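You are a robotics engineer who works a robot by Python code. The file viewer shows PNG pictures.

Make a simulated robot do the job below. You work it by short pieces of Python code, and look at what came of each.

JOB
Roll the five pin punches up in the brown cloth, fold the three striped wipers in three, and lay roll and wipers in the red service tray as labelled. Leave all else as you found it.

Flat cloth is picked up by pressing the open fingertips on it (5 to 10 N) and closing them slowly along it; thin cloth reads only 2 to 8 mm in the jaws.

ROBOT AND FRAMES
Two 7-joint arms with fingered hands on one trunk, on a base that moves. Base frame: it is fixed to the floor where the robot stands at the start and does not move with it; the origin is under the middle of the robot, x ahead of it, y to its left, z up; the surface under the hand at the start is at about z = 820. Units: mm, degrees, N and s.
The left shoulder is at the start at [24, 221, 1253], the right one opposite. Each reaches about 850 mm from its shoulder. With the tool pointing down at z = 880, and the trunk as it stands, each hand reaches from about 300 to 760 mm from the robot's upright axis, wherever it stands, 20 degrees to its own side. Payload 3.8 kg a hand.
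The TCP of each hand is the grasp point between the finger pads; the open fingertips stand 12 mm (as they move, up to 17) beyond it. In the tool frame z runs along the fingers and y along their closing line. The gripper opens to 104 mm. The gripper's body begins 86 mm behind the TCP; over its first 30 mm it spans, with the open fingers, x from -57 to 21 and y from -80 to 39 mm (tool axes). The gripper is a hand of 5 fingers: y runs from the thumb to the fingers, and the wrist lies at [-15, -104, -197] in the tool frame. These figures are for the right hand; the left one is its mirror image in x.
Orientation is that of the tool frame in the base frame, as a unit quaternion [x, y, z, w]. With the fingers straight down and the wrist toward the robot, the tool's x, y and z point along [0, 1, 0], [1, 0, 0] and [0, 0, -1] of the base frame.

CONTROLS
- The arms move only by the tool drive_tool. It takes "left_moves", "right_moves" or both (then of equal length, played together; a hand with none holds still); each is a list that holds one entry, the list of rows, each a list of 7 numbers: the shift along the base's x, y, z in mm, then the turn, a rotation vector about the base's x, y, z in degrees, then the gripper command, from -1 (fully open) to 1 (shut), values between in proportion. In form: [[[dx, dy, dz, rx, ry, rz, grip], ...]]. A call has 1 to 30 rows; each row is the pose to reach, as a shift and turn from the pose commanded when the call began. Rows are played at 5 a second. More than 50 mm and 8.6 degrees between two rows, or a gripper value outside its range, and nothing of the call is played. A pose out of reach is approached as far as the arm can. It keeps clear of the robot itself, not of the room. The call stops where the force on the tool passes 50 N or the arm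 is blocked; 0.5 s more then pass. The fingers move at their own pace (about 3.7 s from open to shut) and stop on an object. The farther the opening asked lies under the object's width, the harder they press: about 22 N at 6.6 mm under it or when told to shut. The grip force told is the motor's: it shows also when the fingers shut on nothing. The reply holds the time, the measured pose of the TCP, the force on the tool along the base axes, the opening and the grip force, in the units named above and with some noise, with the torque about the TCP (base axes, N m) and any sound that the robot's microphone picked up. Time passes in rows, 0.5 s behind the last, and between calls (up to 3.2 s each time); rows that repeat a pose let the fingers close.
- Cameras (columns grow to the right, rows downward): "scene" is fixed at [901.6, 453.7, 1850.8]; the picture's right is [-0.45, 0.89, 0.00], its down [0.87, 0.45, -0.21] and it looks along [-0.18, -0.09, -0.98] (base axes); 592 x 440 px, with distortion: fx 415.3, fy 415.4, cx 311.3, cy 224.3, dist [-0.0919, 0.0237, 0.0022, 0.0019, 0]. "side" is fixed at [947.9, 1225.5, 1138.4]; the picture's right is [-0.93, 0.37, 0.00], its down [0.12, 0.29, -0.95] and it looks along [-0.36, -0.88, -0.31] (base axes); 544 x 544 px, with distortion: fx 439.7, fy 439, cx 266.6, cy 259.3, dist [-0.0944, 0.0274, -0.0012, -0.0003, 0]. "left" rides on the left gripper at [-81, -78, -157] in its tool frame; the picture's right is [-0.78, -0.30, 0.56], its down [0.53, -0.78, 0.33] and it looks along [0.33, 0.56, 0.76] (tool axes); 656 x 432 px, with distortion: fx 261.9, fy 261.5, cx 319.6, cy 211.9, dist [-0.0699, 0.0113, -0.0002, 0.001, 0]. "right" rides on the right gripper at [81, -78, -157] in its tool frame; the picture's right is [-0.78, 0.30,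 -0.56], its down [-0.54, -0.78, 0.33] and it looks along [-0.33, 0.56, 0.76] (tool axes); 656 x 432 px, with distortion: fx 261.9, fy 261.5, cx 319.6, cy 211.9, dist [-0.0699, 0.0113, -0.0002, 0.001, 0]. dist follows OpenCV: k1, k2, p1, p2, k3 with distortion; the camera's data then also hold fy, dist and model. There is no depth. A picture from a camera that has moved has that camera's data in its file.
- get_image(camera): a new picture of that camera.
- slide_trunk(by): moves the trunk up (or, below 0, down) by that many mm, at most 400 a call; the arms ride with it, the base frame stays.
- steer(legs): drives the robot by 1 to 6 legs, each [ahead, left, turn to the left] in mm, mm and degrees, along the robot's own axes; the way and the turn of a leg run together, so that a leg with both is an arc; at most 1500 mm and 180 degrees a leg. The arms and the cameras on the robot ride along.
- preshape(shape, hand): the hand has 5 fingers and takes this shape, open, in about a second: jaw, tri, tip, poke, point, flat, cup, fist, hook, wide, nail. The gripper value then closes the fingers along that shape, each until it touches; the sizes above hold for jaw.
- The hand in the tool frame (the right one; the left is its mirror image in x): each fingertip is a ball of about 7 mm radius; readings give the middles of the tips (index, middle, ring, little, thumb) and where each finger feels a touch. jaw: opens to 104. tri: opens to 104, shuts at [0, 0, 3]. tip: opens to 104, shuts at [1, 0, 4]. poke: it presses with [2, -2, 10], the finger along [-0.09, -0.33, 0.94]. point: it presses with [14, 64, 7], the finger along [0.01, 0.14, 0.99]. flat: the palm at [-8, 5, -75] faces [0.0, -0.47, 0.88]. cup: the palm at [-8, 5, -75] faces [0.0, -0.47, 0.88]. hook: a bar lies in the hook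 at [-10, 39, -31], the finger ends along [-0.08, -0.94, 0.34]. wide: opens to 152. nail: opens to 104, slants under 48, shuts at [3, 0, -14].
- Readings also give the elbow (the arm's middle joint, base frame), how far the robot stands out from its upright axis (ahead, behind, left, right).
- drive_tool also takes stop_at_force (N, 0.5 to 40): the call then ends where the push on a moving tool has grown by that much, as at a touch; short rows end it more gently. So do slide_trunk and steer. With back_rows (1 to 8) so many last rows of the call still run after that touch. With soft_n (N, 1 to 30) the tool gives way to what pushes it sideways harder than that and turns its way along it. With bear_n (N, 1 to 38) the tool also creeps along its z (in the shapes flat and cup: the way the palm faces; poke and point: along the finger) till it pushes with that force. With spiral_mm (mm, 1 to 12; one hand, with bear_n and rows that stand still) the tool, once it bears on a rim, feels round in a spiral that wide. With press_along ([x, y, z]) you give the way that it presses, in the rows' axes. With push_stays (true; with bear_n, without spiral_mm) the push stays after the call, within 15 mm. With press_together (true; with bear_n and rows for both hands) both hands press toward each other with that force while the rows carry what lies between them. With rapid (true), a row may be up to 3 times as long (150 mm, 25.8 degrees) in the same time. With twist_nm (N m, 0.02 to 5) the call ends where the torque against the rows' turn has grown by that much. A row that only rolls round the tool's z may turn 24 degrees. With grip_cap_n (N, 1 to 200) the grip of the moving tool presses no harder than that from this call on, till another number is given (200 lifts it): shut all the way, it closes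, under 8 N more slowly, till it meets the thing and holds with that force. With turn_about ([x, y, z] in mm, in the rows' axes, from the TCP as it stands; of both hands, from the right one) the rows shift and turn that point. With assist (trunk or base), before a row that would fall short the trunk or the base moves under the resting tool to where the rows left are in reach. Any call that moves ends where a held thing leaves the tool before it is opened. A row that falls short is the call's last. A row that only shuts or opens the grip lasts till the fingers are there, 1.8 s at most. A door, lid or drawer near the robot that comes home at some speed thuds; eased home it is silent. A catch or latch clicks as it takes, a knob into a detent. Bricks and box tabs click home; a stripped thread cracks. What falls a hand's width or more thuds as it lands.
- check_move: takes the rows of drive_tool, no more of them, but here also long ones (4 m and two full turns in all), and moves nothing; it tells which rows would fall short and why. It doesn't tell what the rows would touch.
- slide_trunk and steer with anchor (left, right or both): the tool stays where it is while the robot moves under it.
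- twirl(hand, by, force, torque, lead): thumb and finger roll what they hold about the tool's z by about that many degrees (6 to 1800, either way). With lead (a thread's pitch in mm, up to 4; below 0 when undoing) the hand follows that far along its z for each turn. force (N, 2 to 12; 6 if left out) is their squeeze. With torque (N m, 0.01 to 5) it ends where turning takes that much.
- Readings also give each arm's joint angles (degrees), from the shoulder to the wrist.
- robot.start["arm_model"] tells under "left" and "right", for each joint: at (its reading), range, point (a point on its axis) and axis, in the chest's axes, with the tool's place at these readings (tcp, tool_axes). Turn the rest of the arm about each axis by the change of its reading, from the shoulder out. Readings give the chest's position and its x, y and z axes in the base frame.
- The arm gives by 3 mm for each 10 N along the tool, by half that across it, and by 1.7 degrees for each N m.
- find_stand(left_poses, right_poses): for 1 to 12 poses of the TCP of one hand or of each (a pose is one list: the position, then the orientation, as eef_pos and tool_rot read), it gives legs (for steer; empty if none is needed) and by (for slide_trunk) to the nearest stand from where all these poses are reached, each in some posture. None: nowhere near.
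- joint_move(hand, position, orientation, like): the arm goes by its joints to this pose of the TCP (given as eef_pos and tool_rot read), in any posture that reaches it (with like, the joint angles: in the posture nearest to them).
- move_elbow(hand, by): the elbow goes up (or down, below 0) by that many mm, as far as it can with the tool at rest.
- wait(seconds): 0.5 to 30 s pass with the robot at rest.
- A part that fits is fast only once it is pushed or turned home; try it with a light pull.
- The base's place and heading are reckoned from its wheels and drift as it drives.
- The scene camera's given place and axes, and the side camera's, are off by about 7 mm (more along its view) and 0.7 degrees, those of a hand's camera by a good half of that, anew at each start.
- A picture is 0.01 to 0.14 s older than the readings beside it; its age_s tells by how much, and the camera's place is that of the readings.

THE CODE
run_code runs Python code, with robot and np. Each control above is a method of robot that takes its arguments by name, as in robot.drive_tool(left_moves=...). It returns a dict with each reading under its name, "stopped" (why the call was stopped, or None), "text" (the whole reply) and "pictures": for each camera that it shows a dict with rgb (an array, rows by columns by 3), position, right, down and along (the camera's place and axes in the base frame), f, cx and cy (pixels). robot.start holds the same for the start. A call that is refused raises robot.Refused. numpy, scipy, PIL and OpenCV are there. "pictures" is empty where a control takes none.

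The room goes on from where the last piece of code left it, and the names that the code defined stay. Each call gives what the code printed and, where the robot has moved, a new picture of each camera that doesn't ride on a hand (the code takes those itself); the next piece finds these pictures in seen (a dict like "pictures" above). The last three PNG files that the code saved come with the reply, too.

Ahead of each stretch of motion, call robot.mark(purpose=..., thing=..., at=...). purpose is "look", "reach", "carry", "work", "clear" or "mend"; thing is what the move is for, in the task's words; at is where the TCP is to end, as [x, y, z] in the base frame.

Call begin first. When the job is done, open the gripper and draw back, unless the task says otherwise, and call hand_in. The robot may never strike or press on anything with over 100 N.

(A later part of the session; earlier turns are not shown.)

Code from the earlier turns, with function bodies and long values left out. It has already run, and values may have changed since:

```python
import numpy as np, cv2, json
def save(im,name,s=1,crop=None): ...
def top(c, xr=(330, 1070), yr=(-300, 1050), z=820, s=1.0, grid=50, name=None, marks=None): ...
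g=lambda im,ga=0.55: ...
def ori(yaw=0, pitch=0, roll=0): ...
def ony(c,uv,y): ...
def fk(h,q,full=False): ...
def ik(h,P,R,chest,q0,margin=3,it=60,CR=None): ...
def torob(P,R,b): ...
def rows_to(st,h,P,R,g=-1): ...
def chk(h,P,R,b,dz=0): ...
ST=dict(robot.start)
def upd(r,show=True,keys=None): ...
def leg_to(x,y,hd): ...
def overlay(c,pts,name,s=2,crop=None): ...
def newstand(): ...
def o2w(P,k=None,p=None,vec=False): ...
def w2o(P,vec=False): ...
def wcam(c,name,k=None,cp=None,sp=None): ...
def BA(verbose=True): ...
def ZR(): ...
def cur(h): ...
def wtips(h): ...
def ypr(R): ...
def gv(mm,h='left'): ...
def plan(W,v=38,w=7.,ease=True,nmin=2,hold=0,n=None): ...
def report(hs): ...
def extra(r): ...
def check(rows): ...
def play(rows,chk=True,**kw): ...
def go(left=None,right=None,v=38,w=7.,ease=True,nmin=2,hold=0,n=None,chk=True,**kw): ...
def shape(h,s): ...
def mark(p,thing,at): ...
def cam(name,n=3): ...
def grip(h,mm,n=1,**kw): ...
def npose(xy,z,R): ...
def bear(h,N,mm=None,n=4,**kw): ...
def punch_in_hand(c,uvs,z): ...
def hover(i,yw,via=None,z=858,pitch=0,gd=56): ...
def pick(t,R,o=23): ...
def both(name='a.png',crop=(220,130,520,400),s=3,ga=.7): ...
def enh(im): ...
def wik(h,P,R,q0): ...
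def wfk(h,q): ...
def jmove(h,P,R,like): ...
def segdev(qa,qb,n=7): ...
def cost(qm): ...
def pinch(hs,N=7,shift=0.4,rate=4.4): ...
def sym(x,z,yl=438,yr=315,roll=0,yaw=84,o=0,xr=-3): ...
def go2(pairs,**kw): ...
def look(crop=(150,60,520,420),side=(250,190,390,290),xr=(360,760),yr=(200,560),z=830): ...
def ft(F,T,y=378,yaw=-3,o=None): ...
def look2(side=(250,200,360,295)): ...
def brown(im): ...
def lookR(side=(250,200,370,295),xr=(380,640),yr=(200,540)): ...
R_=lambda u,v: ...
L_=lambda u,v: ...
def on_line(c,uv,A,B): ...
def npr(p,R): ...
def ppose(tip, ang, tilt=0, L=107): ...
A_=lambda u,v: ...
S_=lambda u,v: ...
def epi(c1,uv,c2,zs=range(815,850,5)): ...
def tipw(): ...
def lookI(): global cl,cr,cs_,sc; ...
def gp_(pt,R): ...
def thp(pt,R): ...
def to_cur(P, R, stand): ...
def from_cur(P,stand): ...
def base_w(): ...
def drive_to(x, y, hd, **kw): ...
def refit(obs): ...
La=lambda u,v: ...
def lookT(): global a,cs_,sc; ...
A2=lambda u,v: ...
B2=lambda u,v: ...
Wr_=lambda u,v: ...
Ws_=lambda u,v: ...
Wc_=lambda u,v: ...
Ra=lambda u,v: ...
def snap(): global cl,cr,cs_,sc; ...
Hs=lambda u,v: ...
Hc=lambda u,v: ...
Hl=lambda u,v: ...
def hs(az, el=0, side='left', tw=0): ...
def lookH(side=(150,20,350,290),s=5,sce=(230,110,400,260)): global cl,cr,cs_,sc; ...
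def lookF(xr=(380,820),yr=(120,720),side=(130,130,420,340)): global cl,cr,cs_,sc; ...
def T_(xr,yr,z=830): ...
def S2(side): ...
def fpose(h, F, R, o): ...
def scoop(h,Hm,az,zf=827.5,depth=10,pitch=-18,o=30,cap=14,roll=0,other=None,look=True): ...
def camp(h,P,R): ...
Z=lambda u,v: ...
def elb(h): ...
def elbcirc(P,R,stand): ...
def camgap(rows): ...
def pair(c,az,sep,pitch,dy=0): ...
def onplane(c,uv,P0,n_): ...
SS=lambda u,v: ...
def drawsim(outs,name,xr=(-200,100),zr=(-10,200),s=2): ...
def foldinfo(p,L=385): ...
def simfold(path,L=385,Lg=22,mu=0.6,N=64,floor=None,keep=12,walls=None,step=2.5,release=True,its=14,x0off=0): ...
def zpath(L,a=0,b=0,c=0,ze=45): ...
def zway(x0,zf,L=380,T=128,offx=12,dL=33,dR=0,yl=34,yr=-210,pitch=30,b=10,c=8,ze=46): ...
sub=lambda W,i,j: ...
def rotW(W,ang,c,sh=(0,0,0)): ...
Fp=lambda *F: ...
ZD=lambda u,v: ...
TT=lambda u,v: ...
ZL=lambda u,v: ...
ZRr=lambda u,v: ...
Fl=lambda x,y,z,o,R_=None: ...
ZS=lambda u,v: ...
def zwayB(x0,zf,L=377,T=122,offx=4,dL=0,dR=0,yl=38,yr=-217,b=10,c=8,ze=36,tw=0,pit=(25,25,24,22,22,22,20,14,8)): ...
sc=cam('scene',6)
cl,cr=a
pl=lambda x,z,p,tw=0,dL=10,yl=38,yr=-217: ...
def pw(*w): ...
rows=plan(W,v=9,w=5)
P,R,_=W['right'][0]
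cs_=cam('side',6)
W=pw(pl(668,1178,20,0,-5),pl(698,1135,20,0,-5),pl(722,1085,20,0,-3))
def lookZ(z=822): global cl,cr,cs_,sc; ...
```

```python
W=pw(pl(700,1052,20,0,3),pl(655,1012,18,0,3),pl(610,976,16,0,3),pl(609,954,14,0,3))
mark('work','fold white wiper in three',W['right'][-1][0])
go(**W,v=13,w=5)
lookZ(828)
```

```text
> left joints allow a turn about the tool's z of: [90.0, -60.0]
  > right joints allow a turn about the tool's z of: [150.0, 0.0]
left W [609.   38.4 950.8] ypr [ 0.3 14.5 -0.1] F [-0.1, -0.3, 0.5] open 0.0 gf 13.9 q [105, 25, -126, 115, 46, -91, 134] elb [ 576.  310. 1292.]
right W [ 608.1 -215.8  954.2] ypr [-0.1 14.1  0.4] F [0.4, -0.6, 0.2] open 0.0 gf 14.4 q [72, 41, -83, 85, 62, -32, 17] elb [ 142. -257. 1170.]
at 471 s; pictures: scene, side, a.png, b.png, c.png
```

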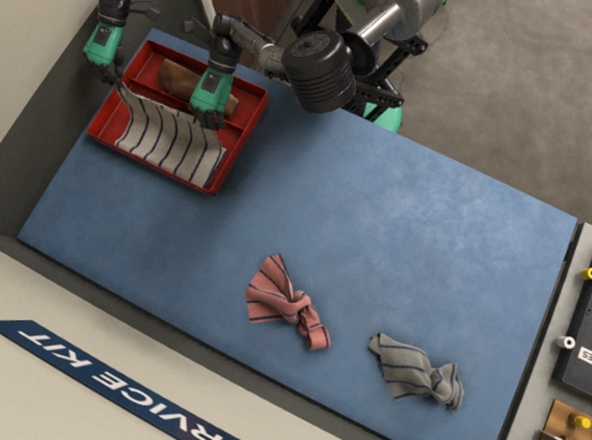

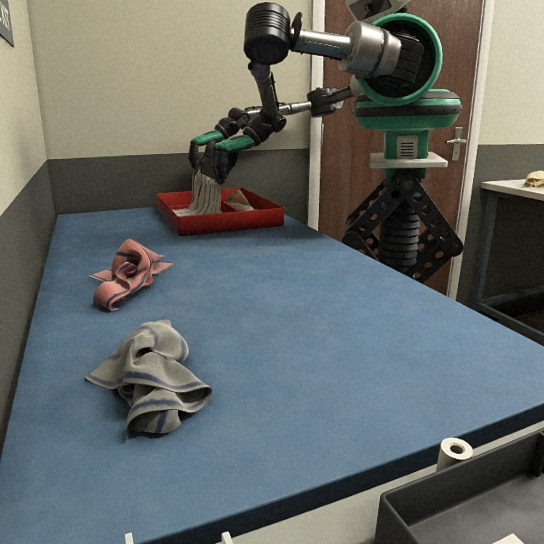

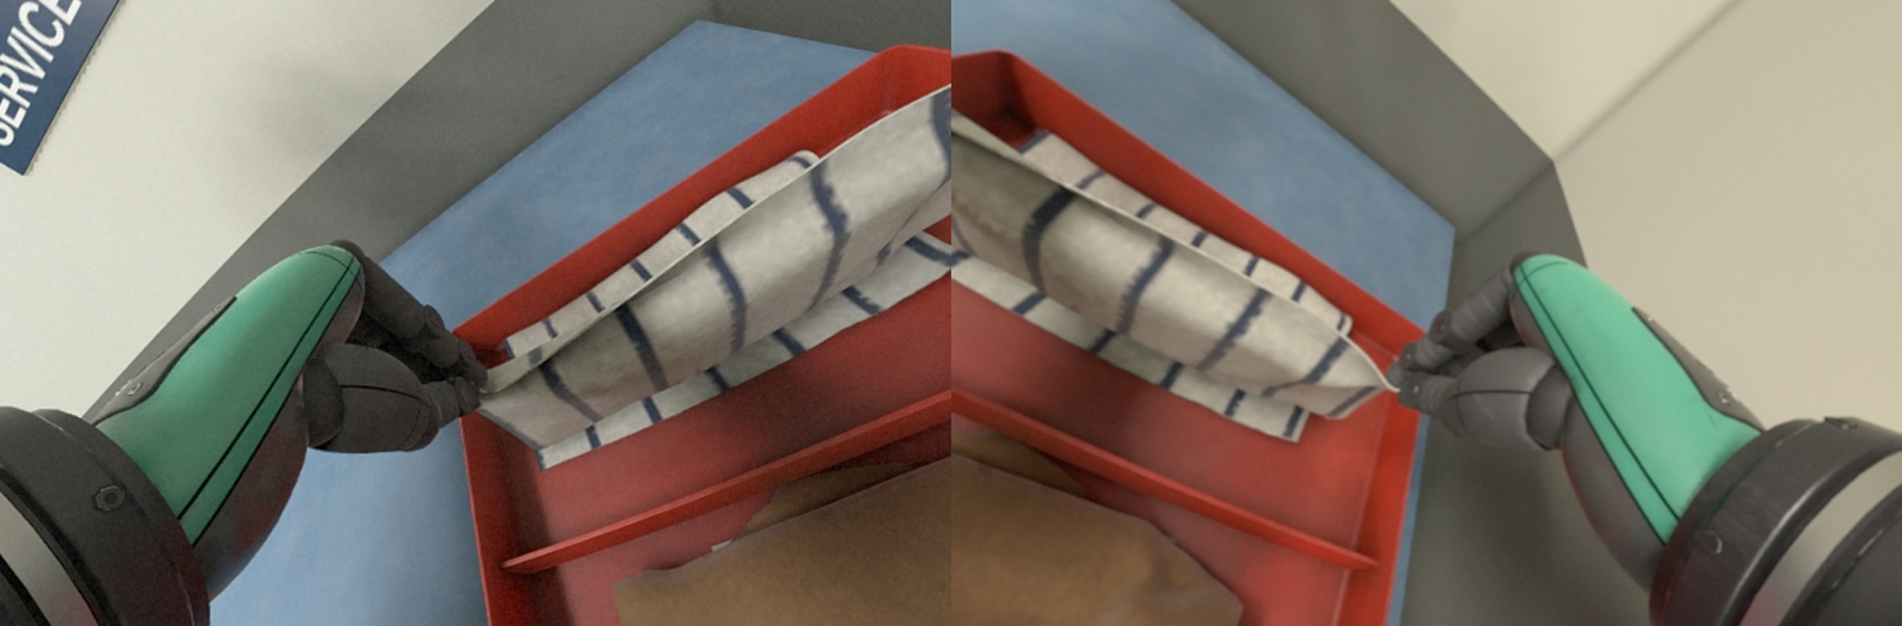

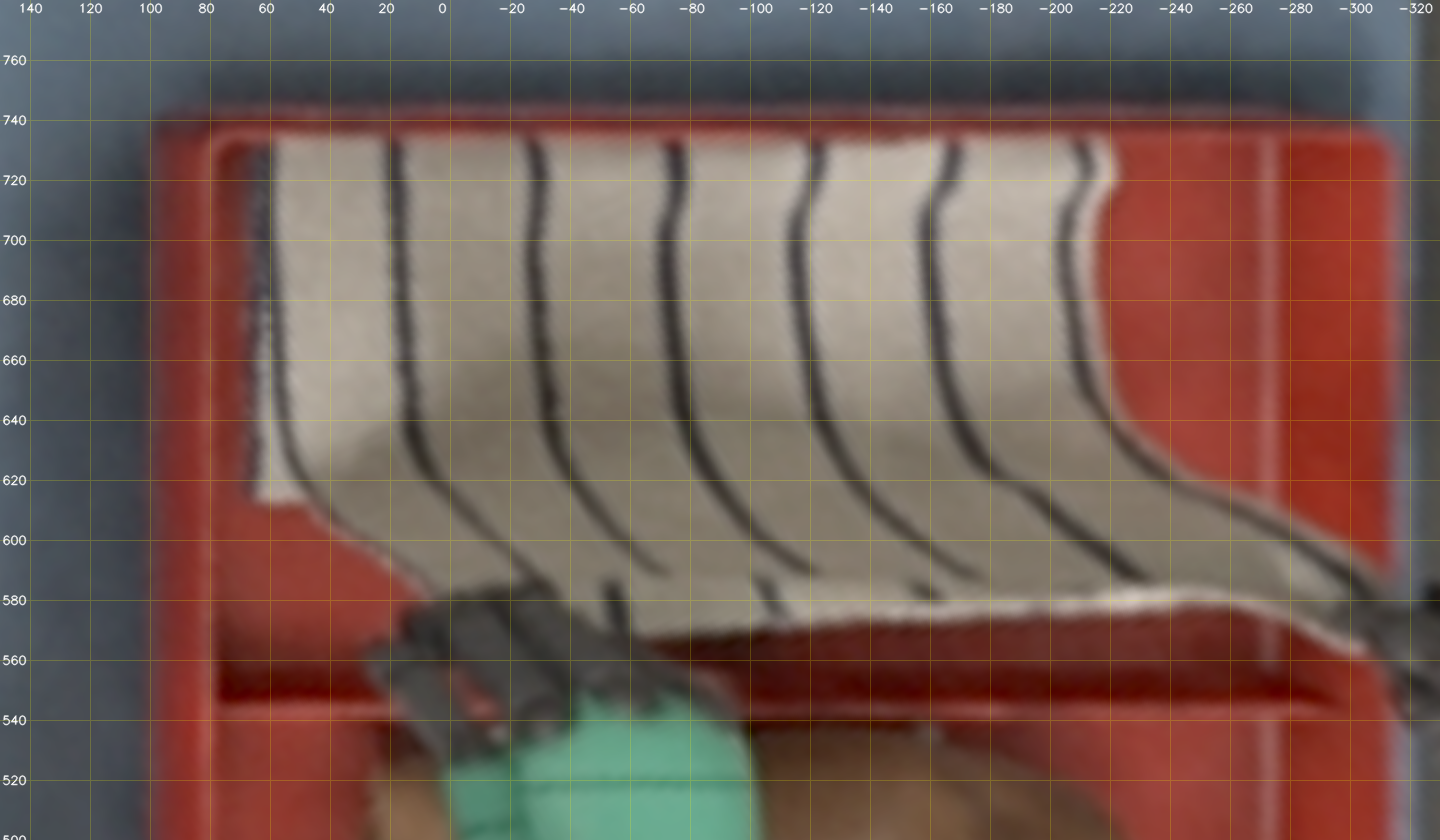

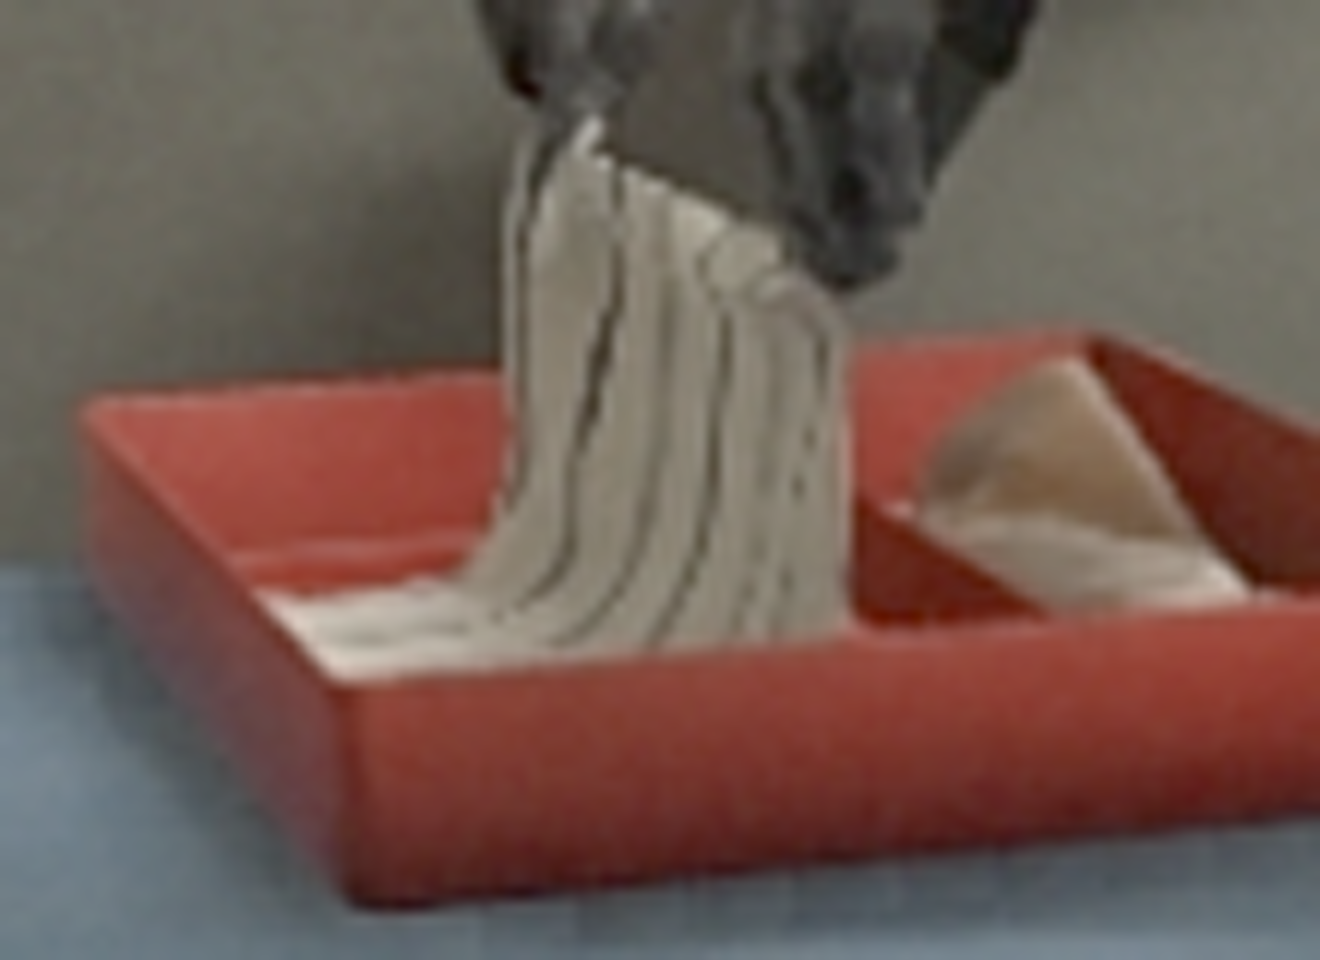

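```python
W=pw(pl(570,950,12,0,3),pl(528,938,10,0,3))
rows=plan(W,v=11,w=5); print(check(rows)); P,R,_=W['right'][-1]; print(wik('right',np.array(P,float),R,ST['right_joint angles'])[2][3])
play(rows)
lookZ(826)
```

```text
every row is in reach
[  77.6 -274.  1177.1]
  > left joints allow a turn about the tool's z of: [90.0, -40.0]
  > right joints allow a turn about the tool's z of: [170.0, -160.0]
left W [528.3  37.5 935.2] ypr [-0.1 10.1 -0.1] F [-0.1, -0.6, 0.4] open 0.0 gf 13.8 q [101, 20, -122, 120, 50, -97, 142] elb [ 570.  281. 1274.]
right W [ 528.5 -217.8  938.3] ypr [-0.   9.9 -0.1] F [0.4, -0.3, 0.4] open 0.0 gf 14.6 q [69, 54, -83, 100, 59, -36, 21] elb [  78. -274. 1175.]
at 474 s; pictures: scene, side, a.png, b.png, c.png
```

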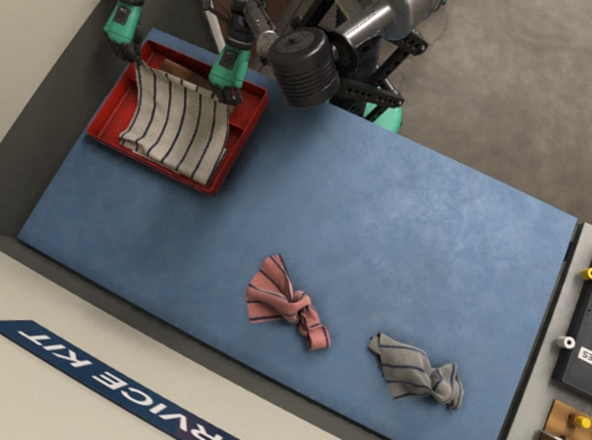

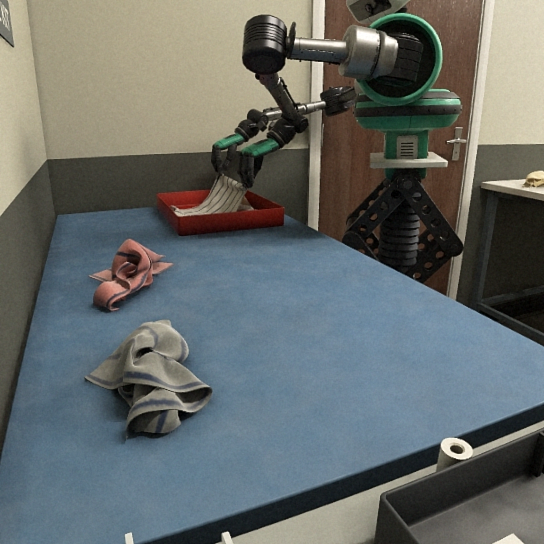

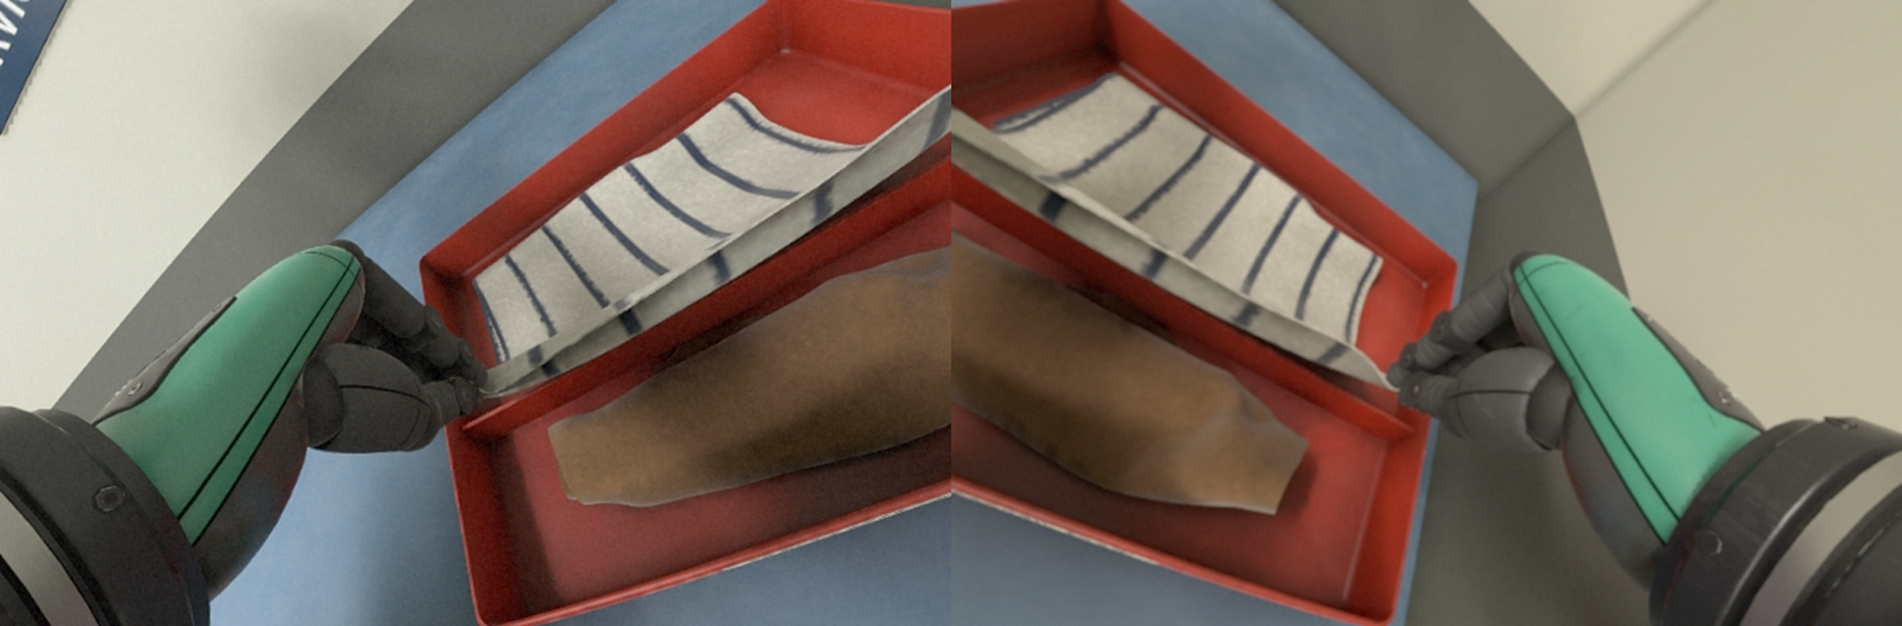

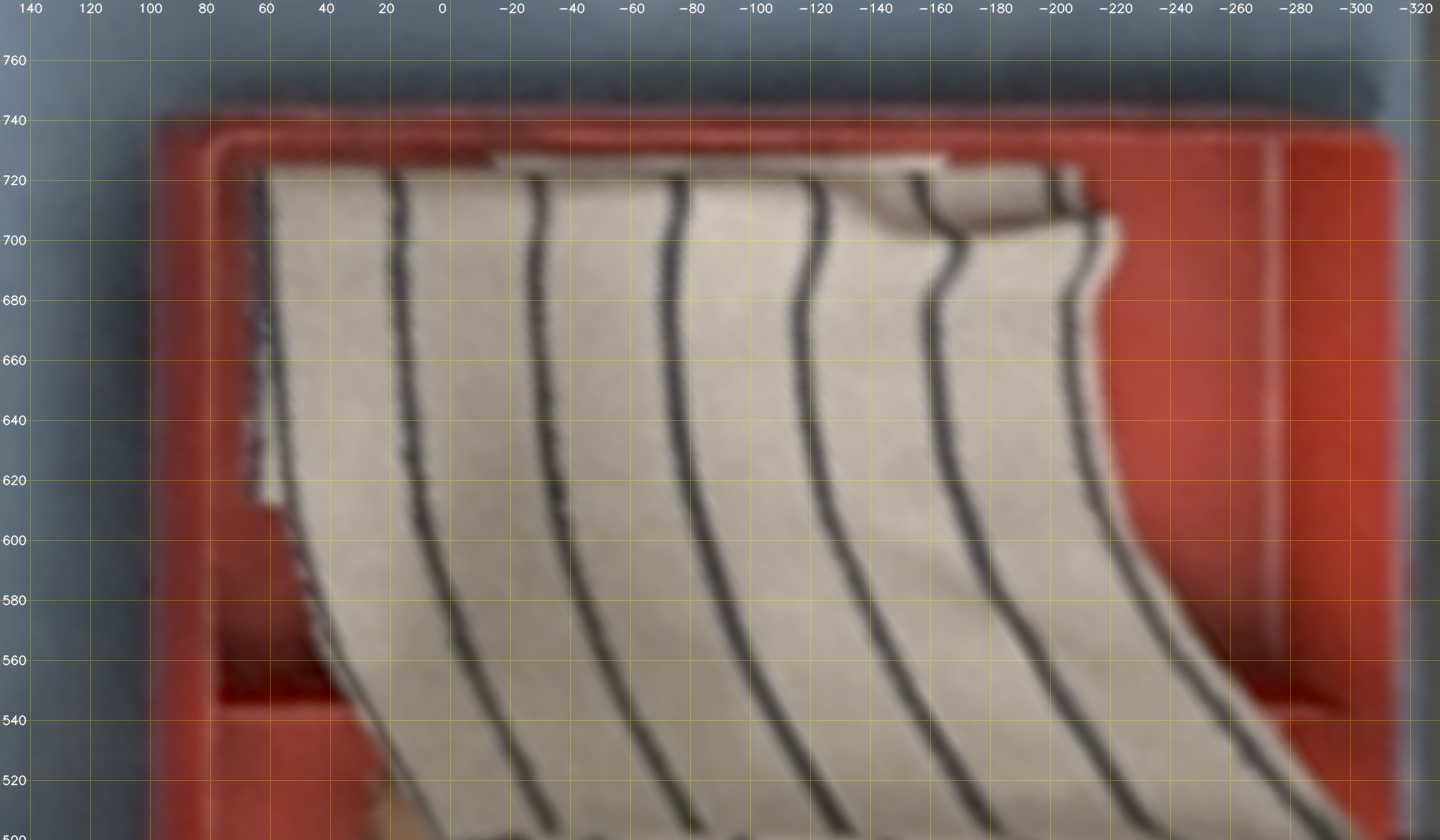

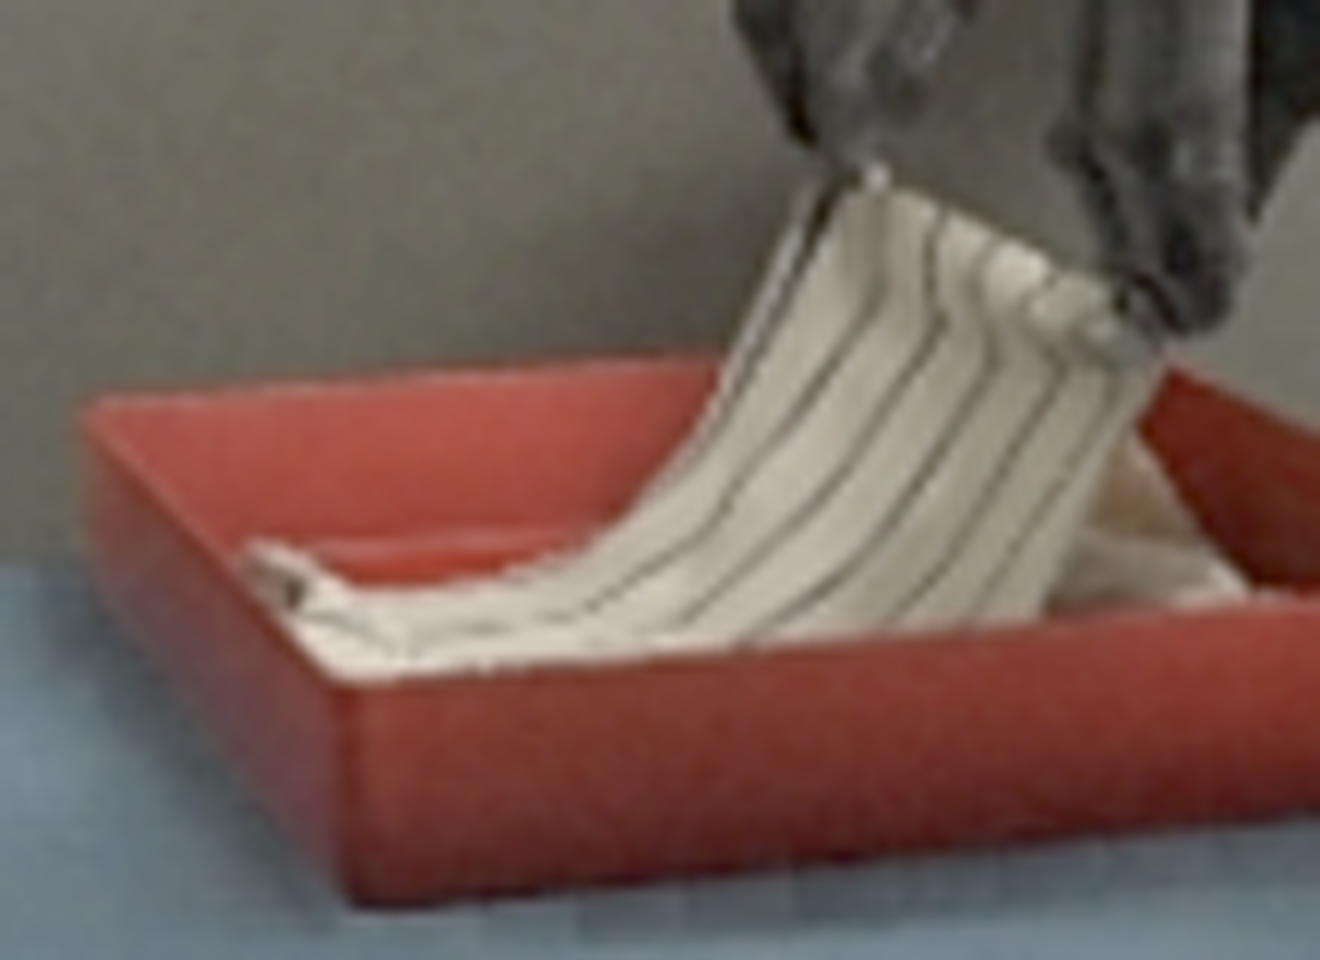

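```python
W=pw(pl(568,948,10,0,3),pl(600,945,10,0,3),pl(630,924,10,0,3),pl(670,892,12,0,3),pl(703,864,15,0,3))
rows=plan(W,v=13,w=5); print(check(rows))
mark('work','fold white wiper in three',W['right'][-1][0])
play(rows)
lookZ(830)
```

```text
every row is in reach
  > left joints allow a turn about the tool's z of: [80.0, -100.0]
  > right joints allow a turn about the tool's z of: [0.0, 0.0]
left W [703.3  38.  861.6] ypr [-0.2 14.7  0.1] F [-0.2, -0.3, 0.7] open 0.0 gf 14.8 q [90, 28, -125, 94, 33, -77, 126] elb [ 580.  323. 1220.]
right W [ 703.6 -217.3  864. ] ypr [ 0.  15.  -0.2] F [0.4, -0.4, 0.4] open 0.0 gf 13.8 q [67, 12, -78, 39, 83, -23, -18] elb [ 250. -165. 1127.]
at 478 s; pictures: scene, side, a.png, b.png, c.png
```

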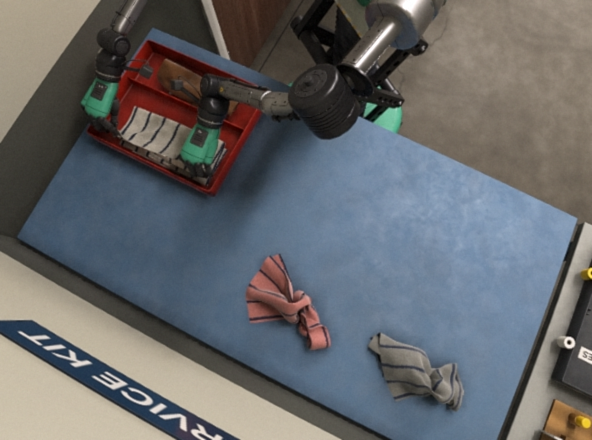

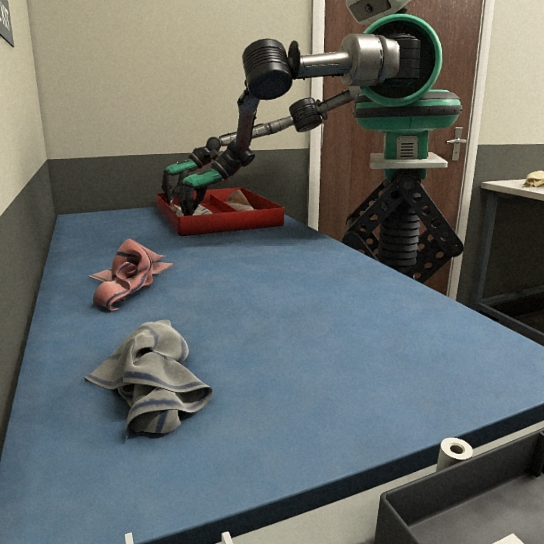

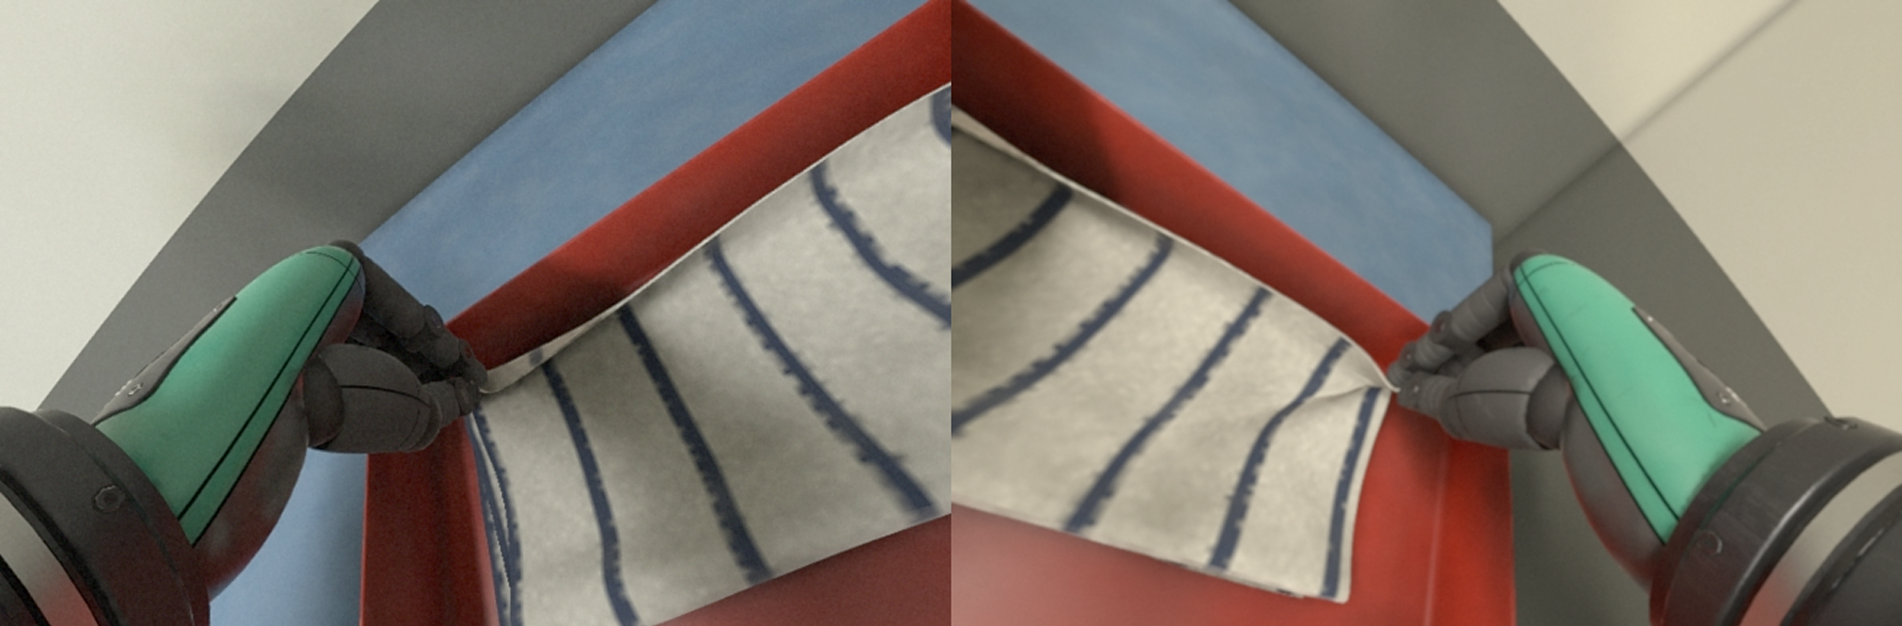

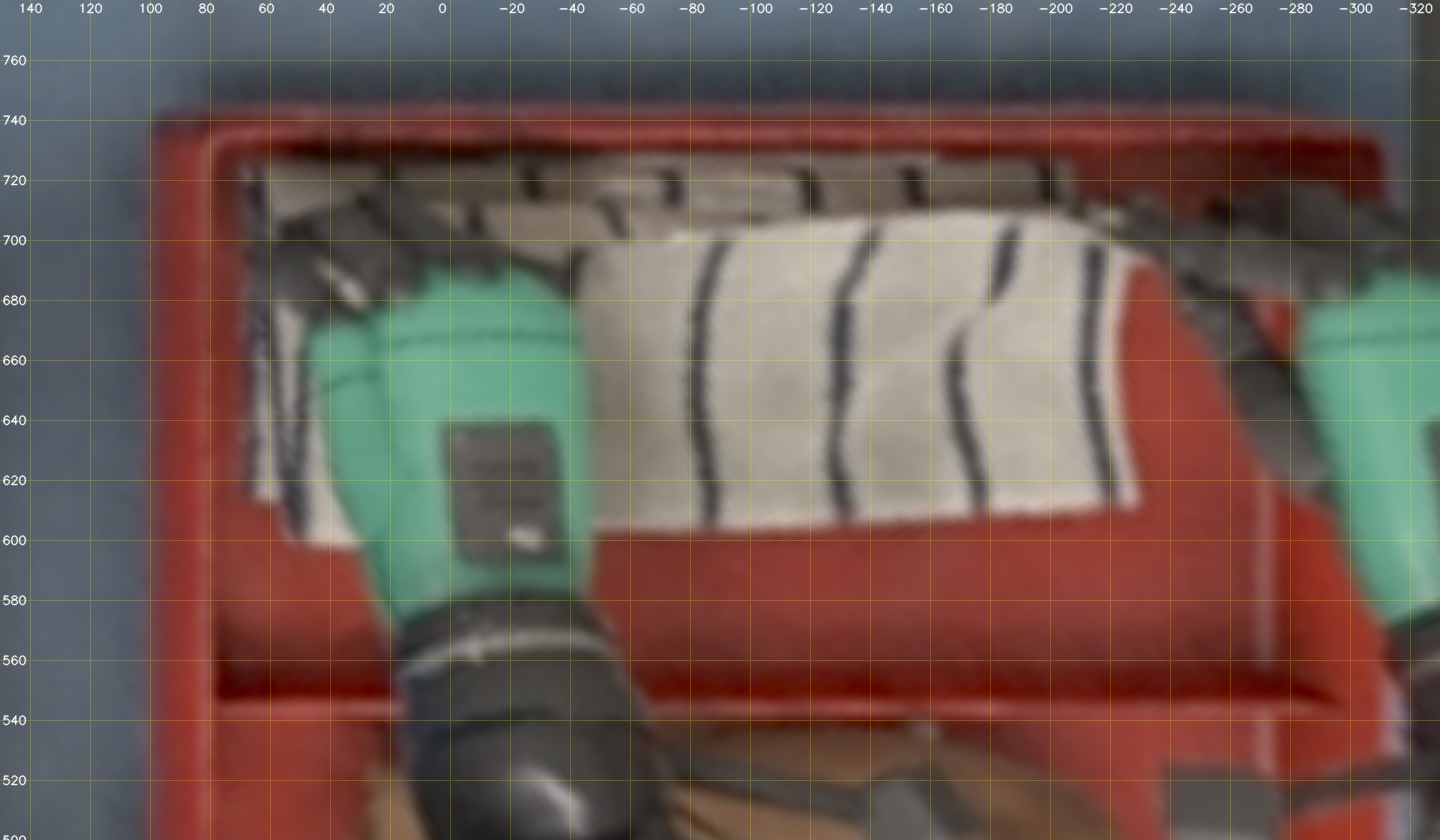

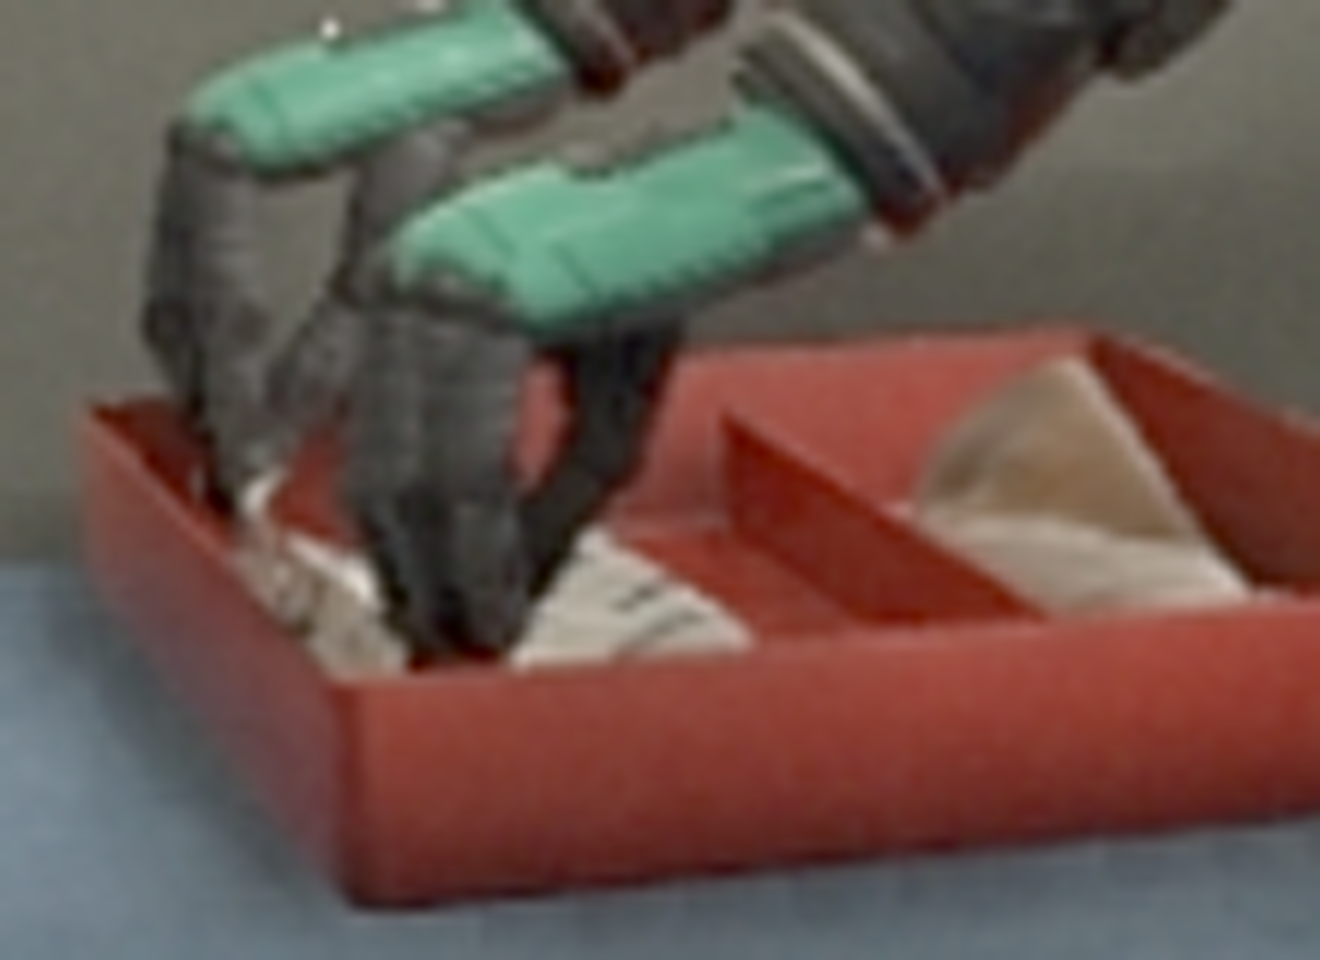

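```python
R=ori(0,18)
mark('work','fold white wiper in three',[708,-217,853])
go(left=[([711,38,850],R,None)],right=[([708,-217,853],R,None)],n=3)
mark('clear','white wiper',[715,-222,915])
go(left=[([703,38,851],R,20),([705,39,868],R,22),([716,42,890],R,26),([716,48,925],R,30)],right=[([700,-217,854],R,20),([703,-220,871],R,22),([714,-226,893],R,26),([712,-226,925],R,30)],n=12,ease=False)
lookZ(830)
```

```text
> left joints allow a turn about the tool's z of: [80.0, -90.0]
  > right joints allow a turn about the tool's z of: [0.0, 0.0]
left W [710.3  38.1 849.6] ypr [ 0.3 17.9  0.1] F [-0.3, -0.5, 0.3] open 0.0 gf 14.2 q [88, 26, -126, 91, 29, -79, 128] elb [ 577.  315. 1209.]
right W [ 708.1 -216.6  853.4] ypr [-0.  17.8 -0.1] F [0.4, -0.8, 0.4] open 0.0 gf 13.9 q [64, 10, -74, 36, 87, -20, -26] elb [ 252. -155. 1117.]
  > left joints allow a turn about the tool's z of: [80.0, -90.0]
  > right joints allow a turn about the tool's z of: [0.0, 0.0]
left W [716.2  47.6 925.3] ypr [-0.3 18.2 -0.3] F [0.1, -0.5, 0.2] open 29.5 gf 0.0 q [97, 34, -123, 102, 33, -82, 123] elb [ 585.  350. 1252.]
right W [ 712.3 -225.   924.6] ypr [ 0.1 18.2  0.1] F [0.6, -0.8, 0.2] open 29.2 gf 0.1 q [71, 17, -79, 48, 80, -24, -10] elb [ 240. -189. 1150.]
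at 483 s; pictures: scene, side, a.png, b.png, c.png
```

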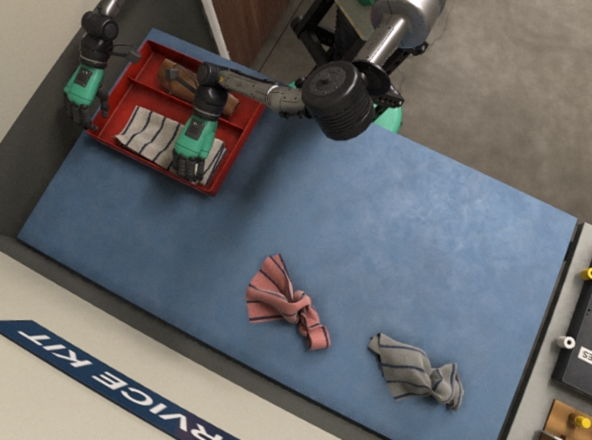

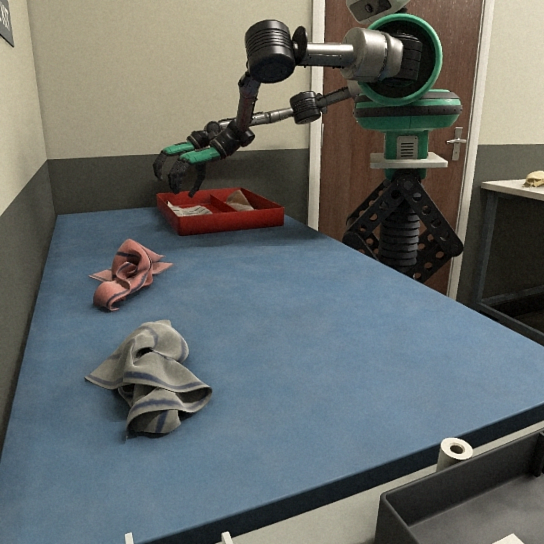

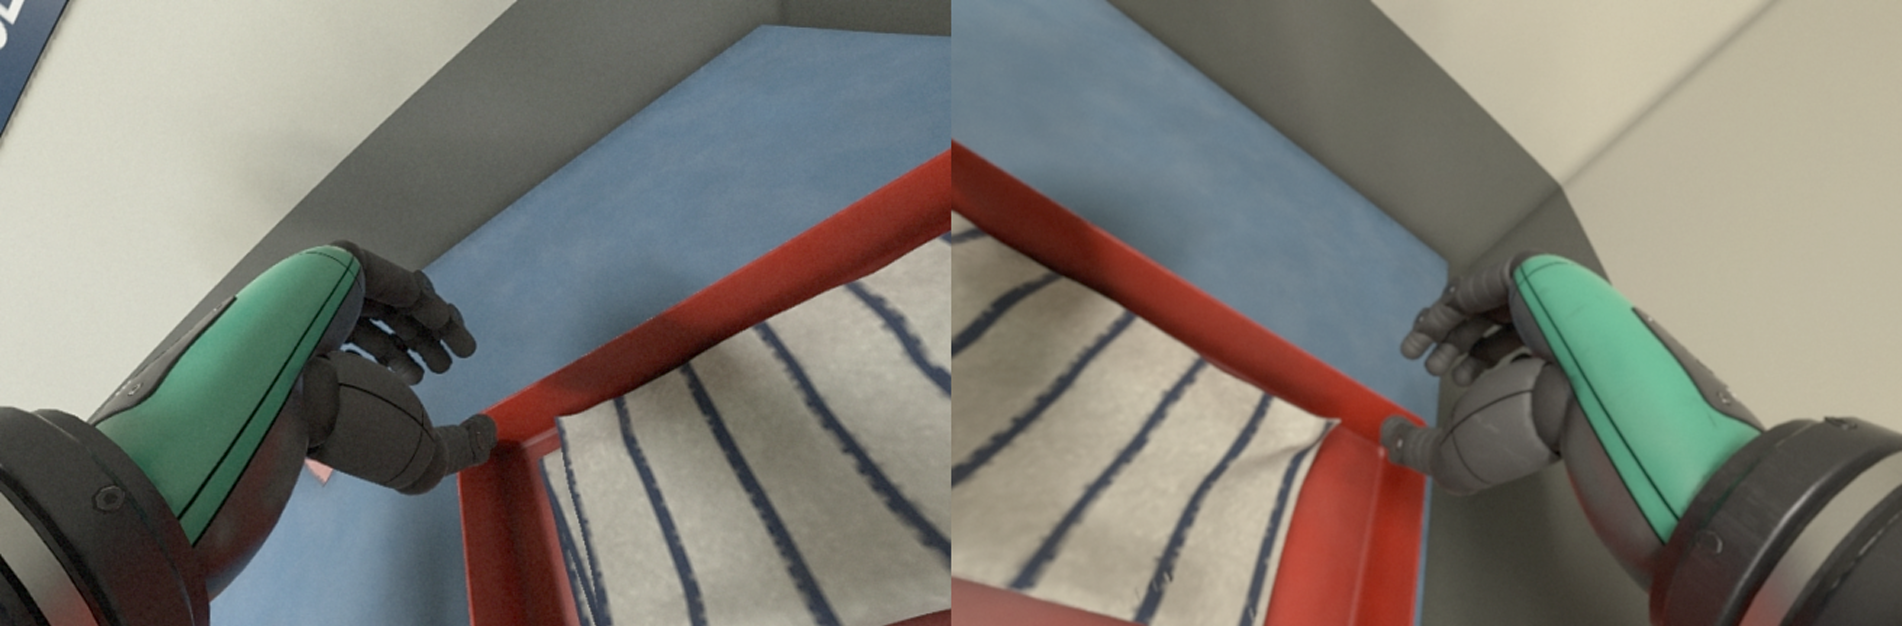

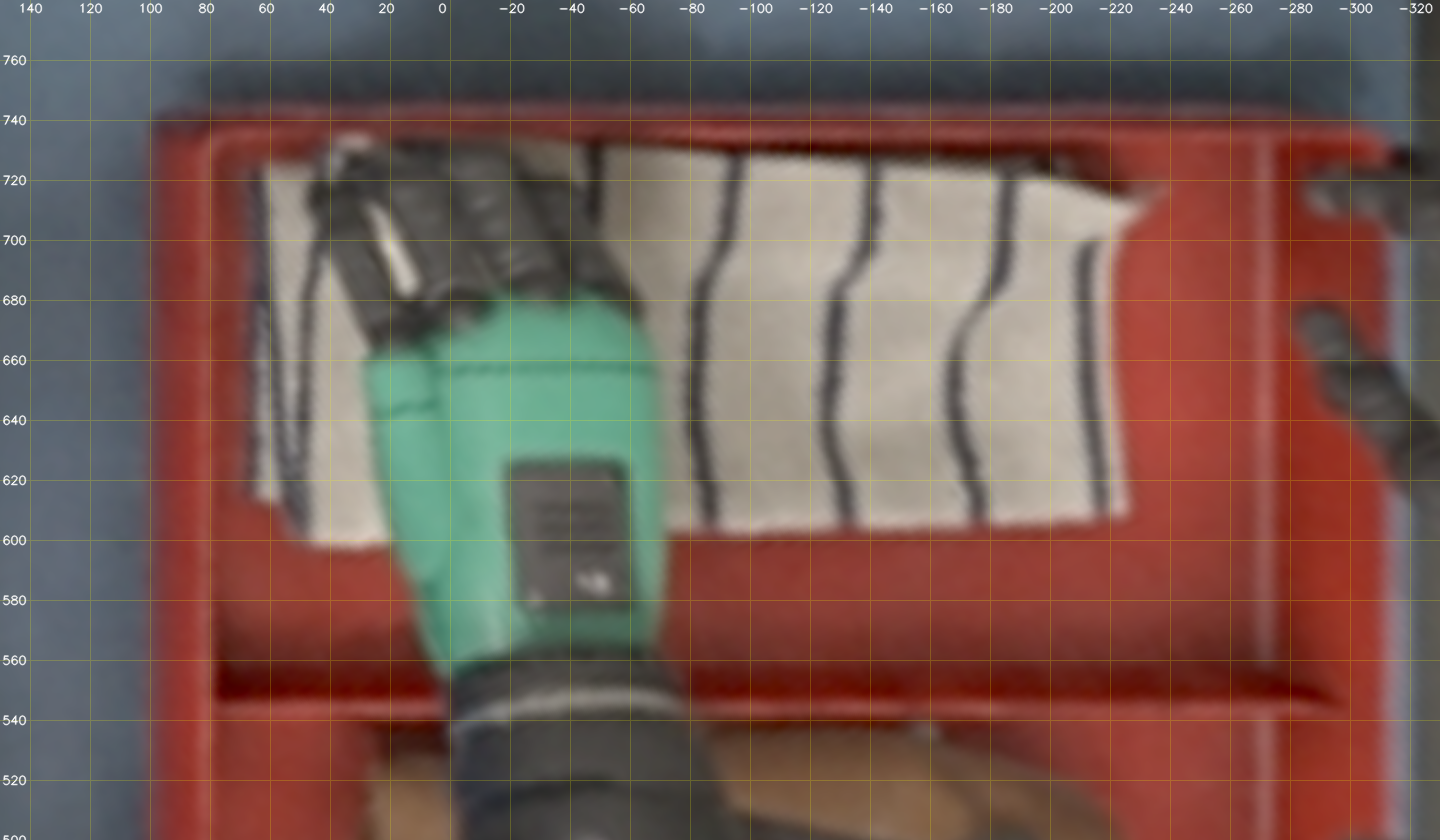

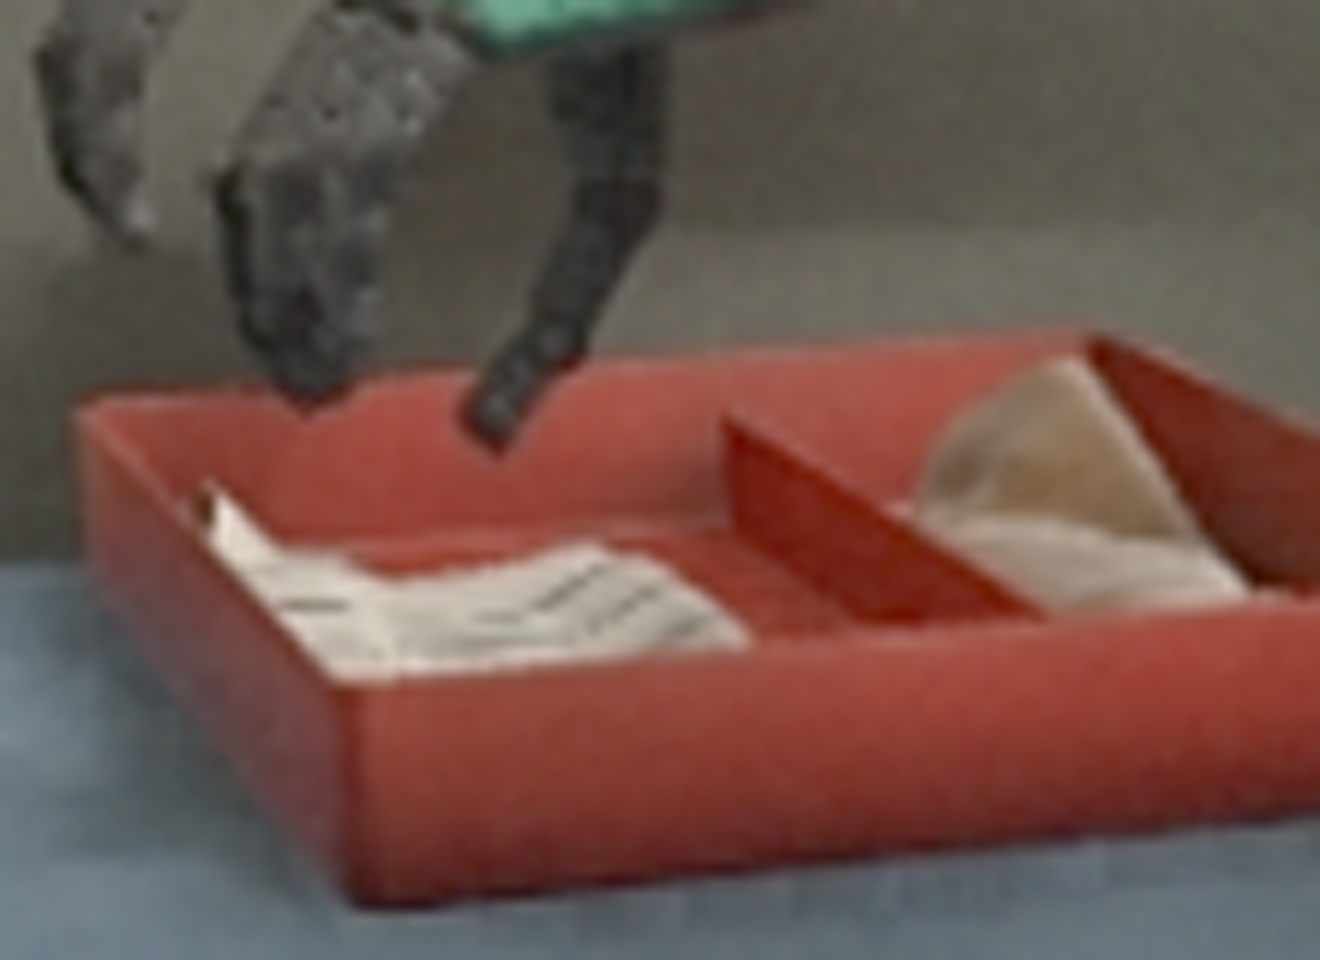

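```python
sc=cam('scene',10); cs_=cam('side',10)
top(dict(sc,rgb=g(sc['rgb'],.8)),xr=(770,1010),yr=(260,560),z=825,s=5,grid=20,name='a.png')
save(g(cs_['rgb'],.7),'b.png',14,crop=(80,228,185,320))
top(dict(sc,rgb=g(sc['rgb'],.8)),xr=(800,1020),yr=(580,890),z=825,s=5,grid=20,name='c.png')
```

```text
at 483 s; pictures: a.png, b.png, c.png
```

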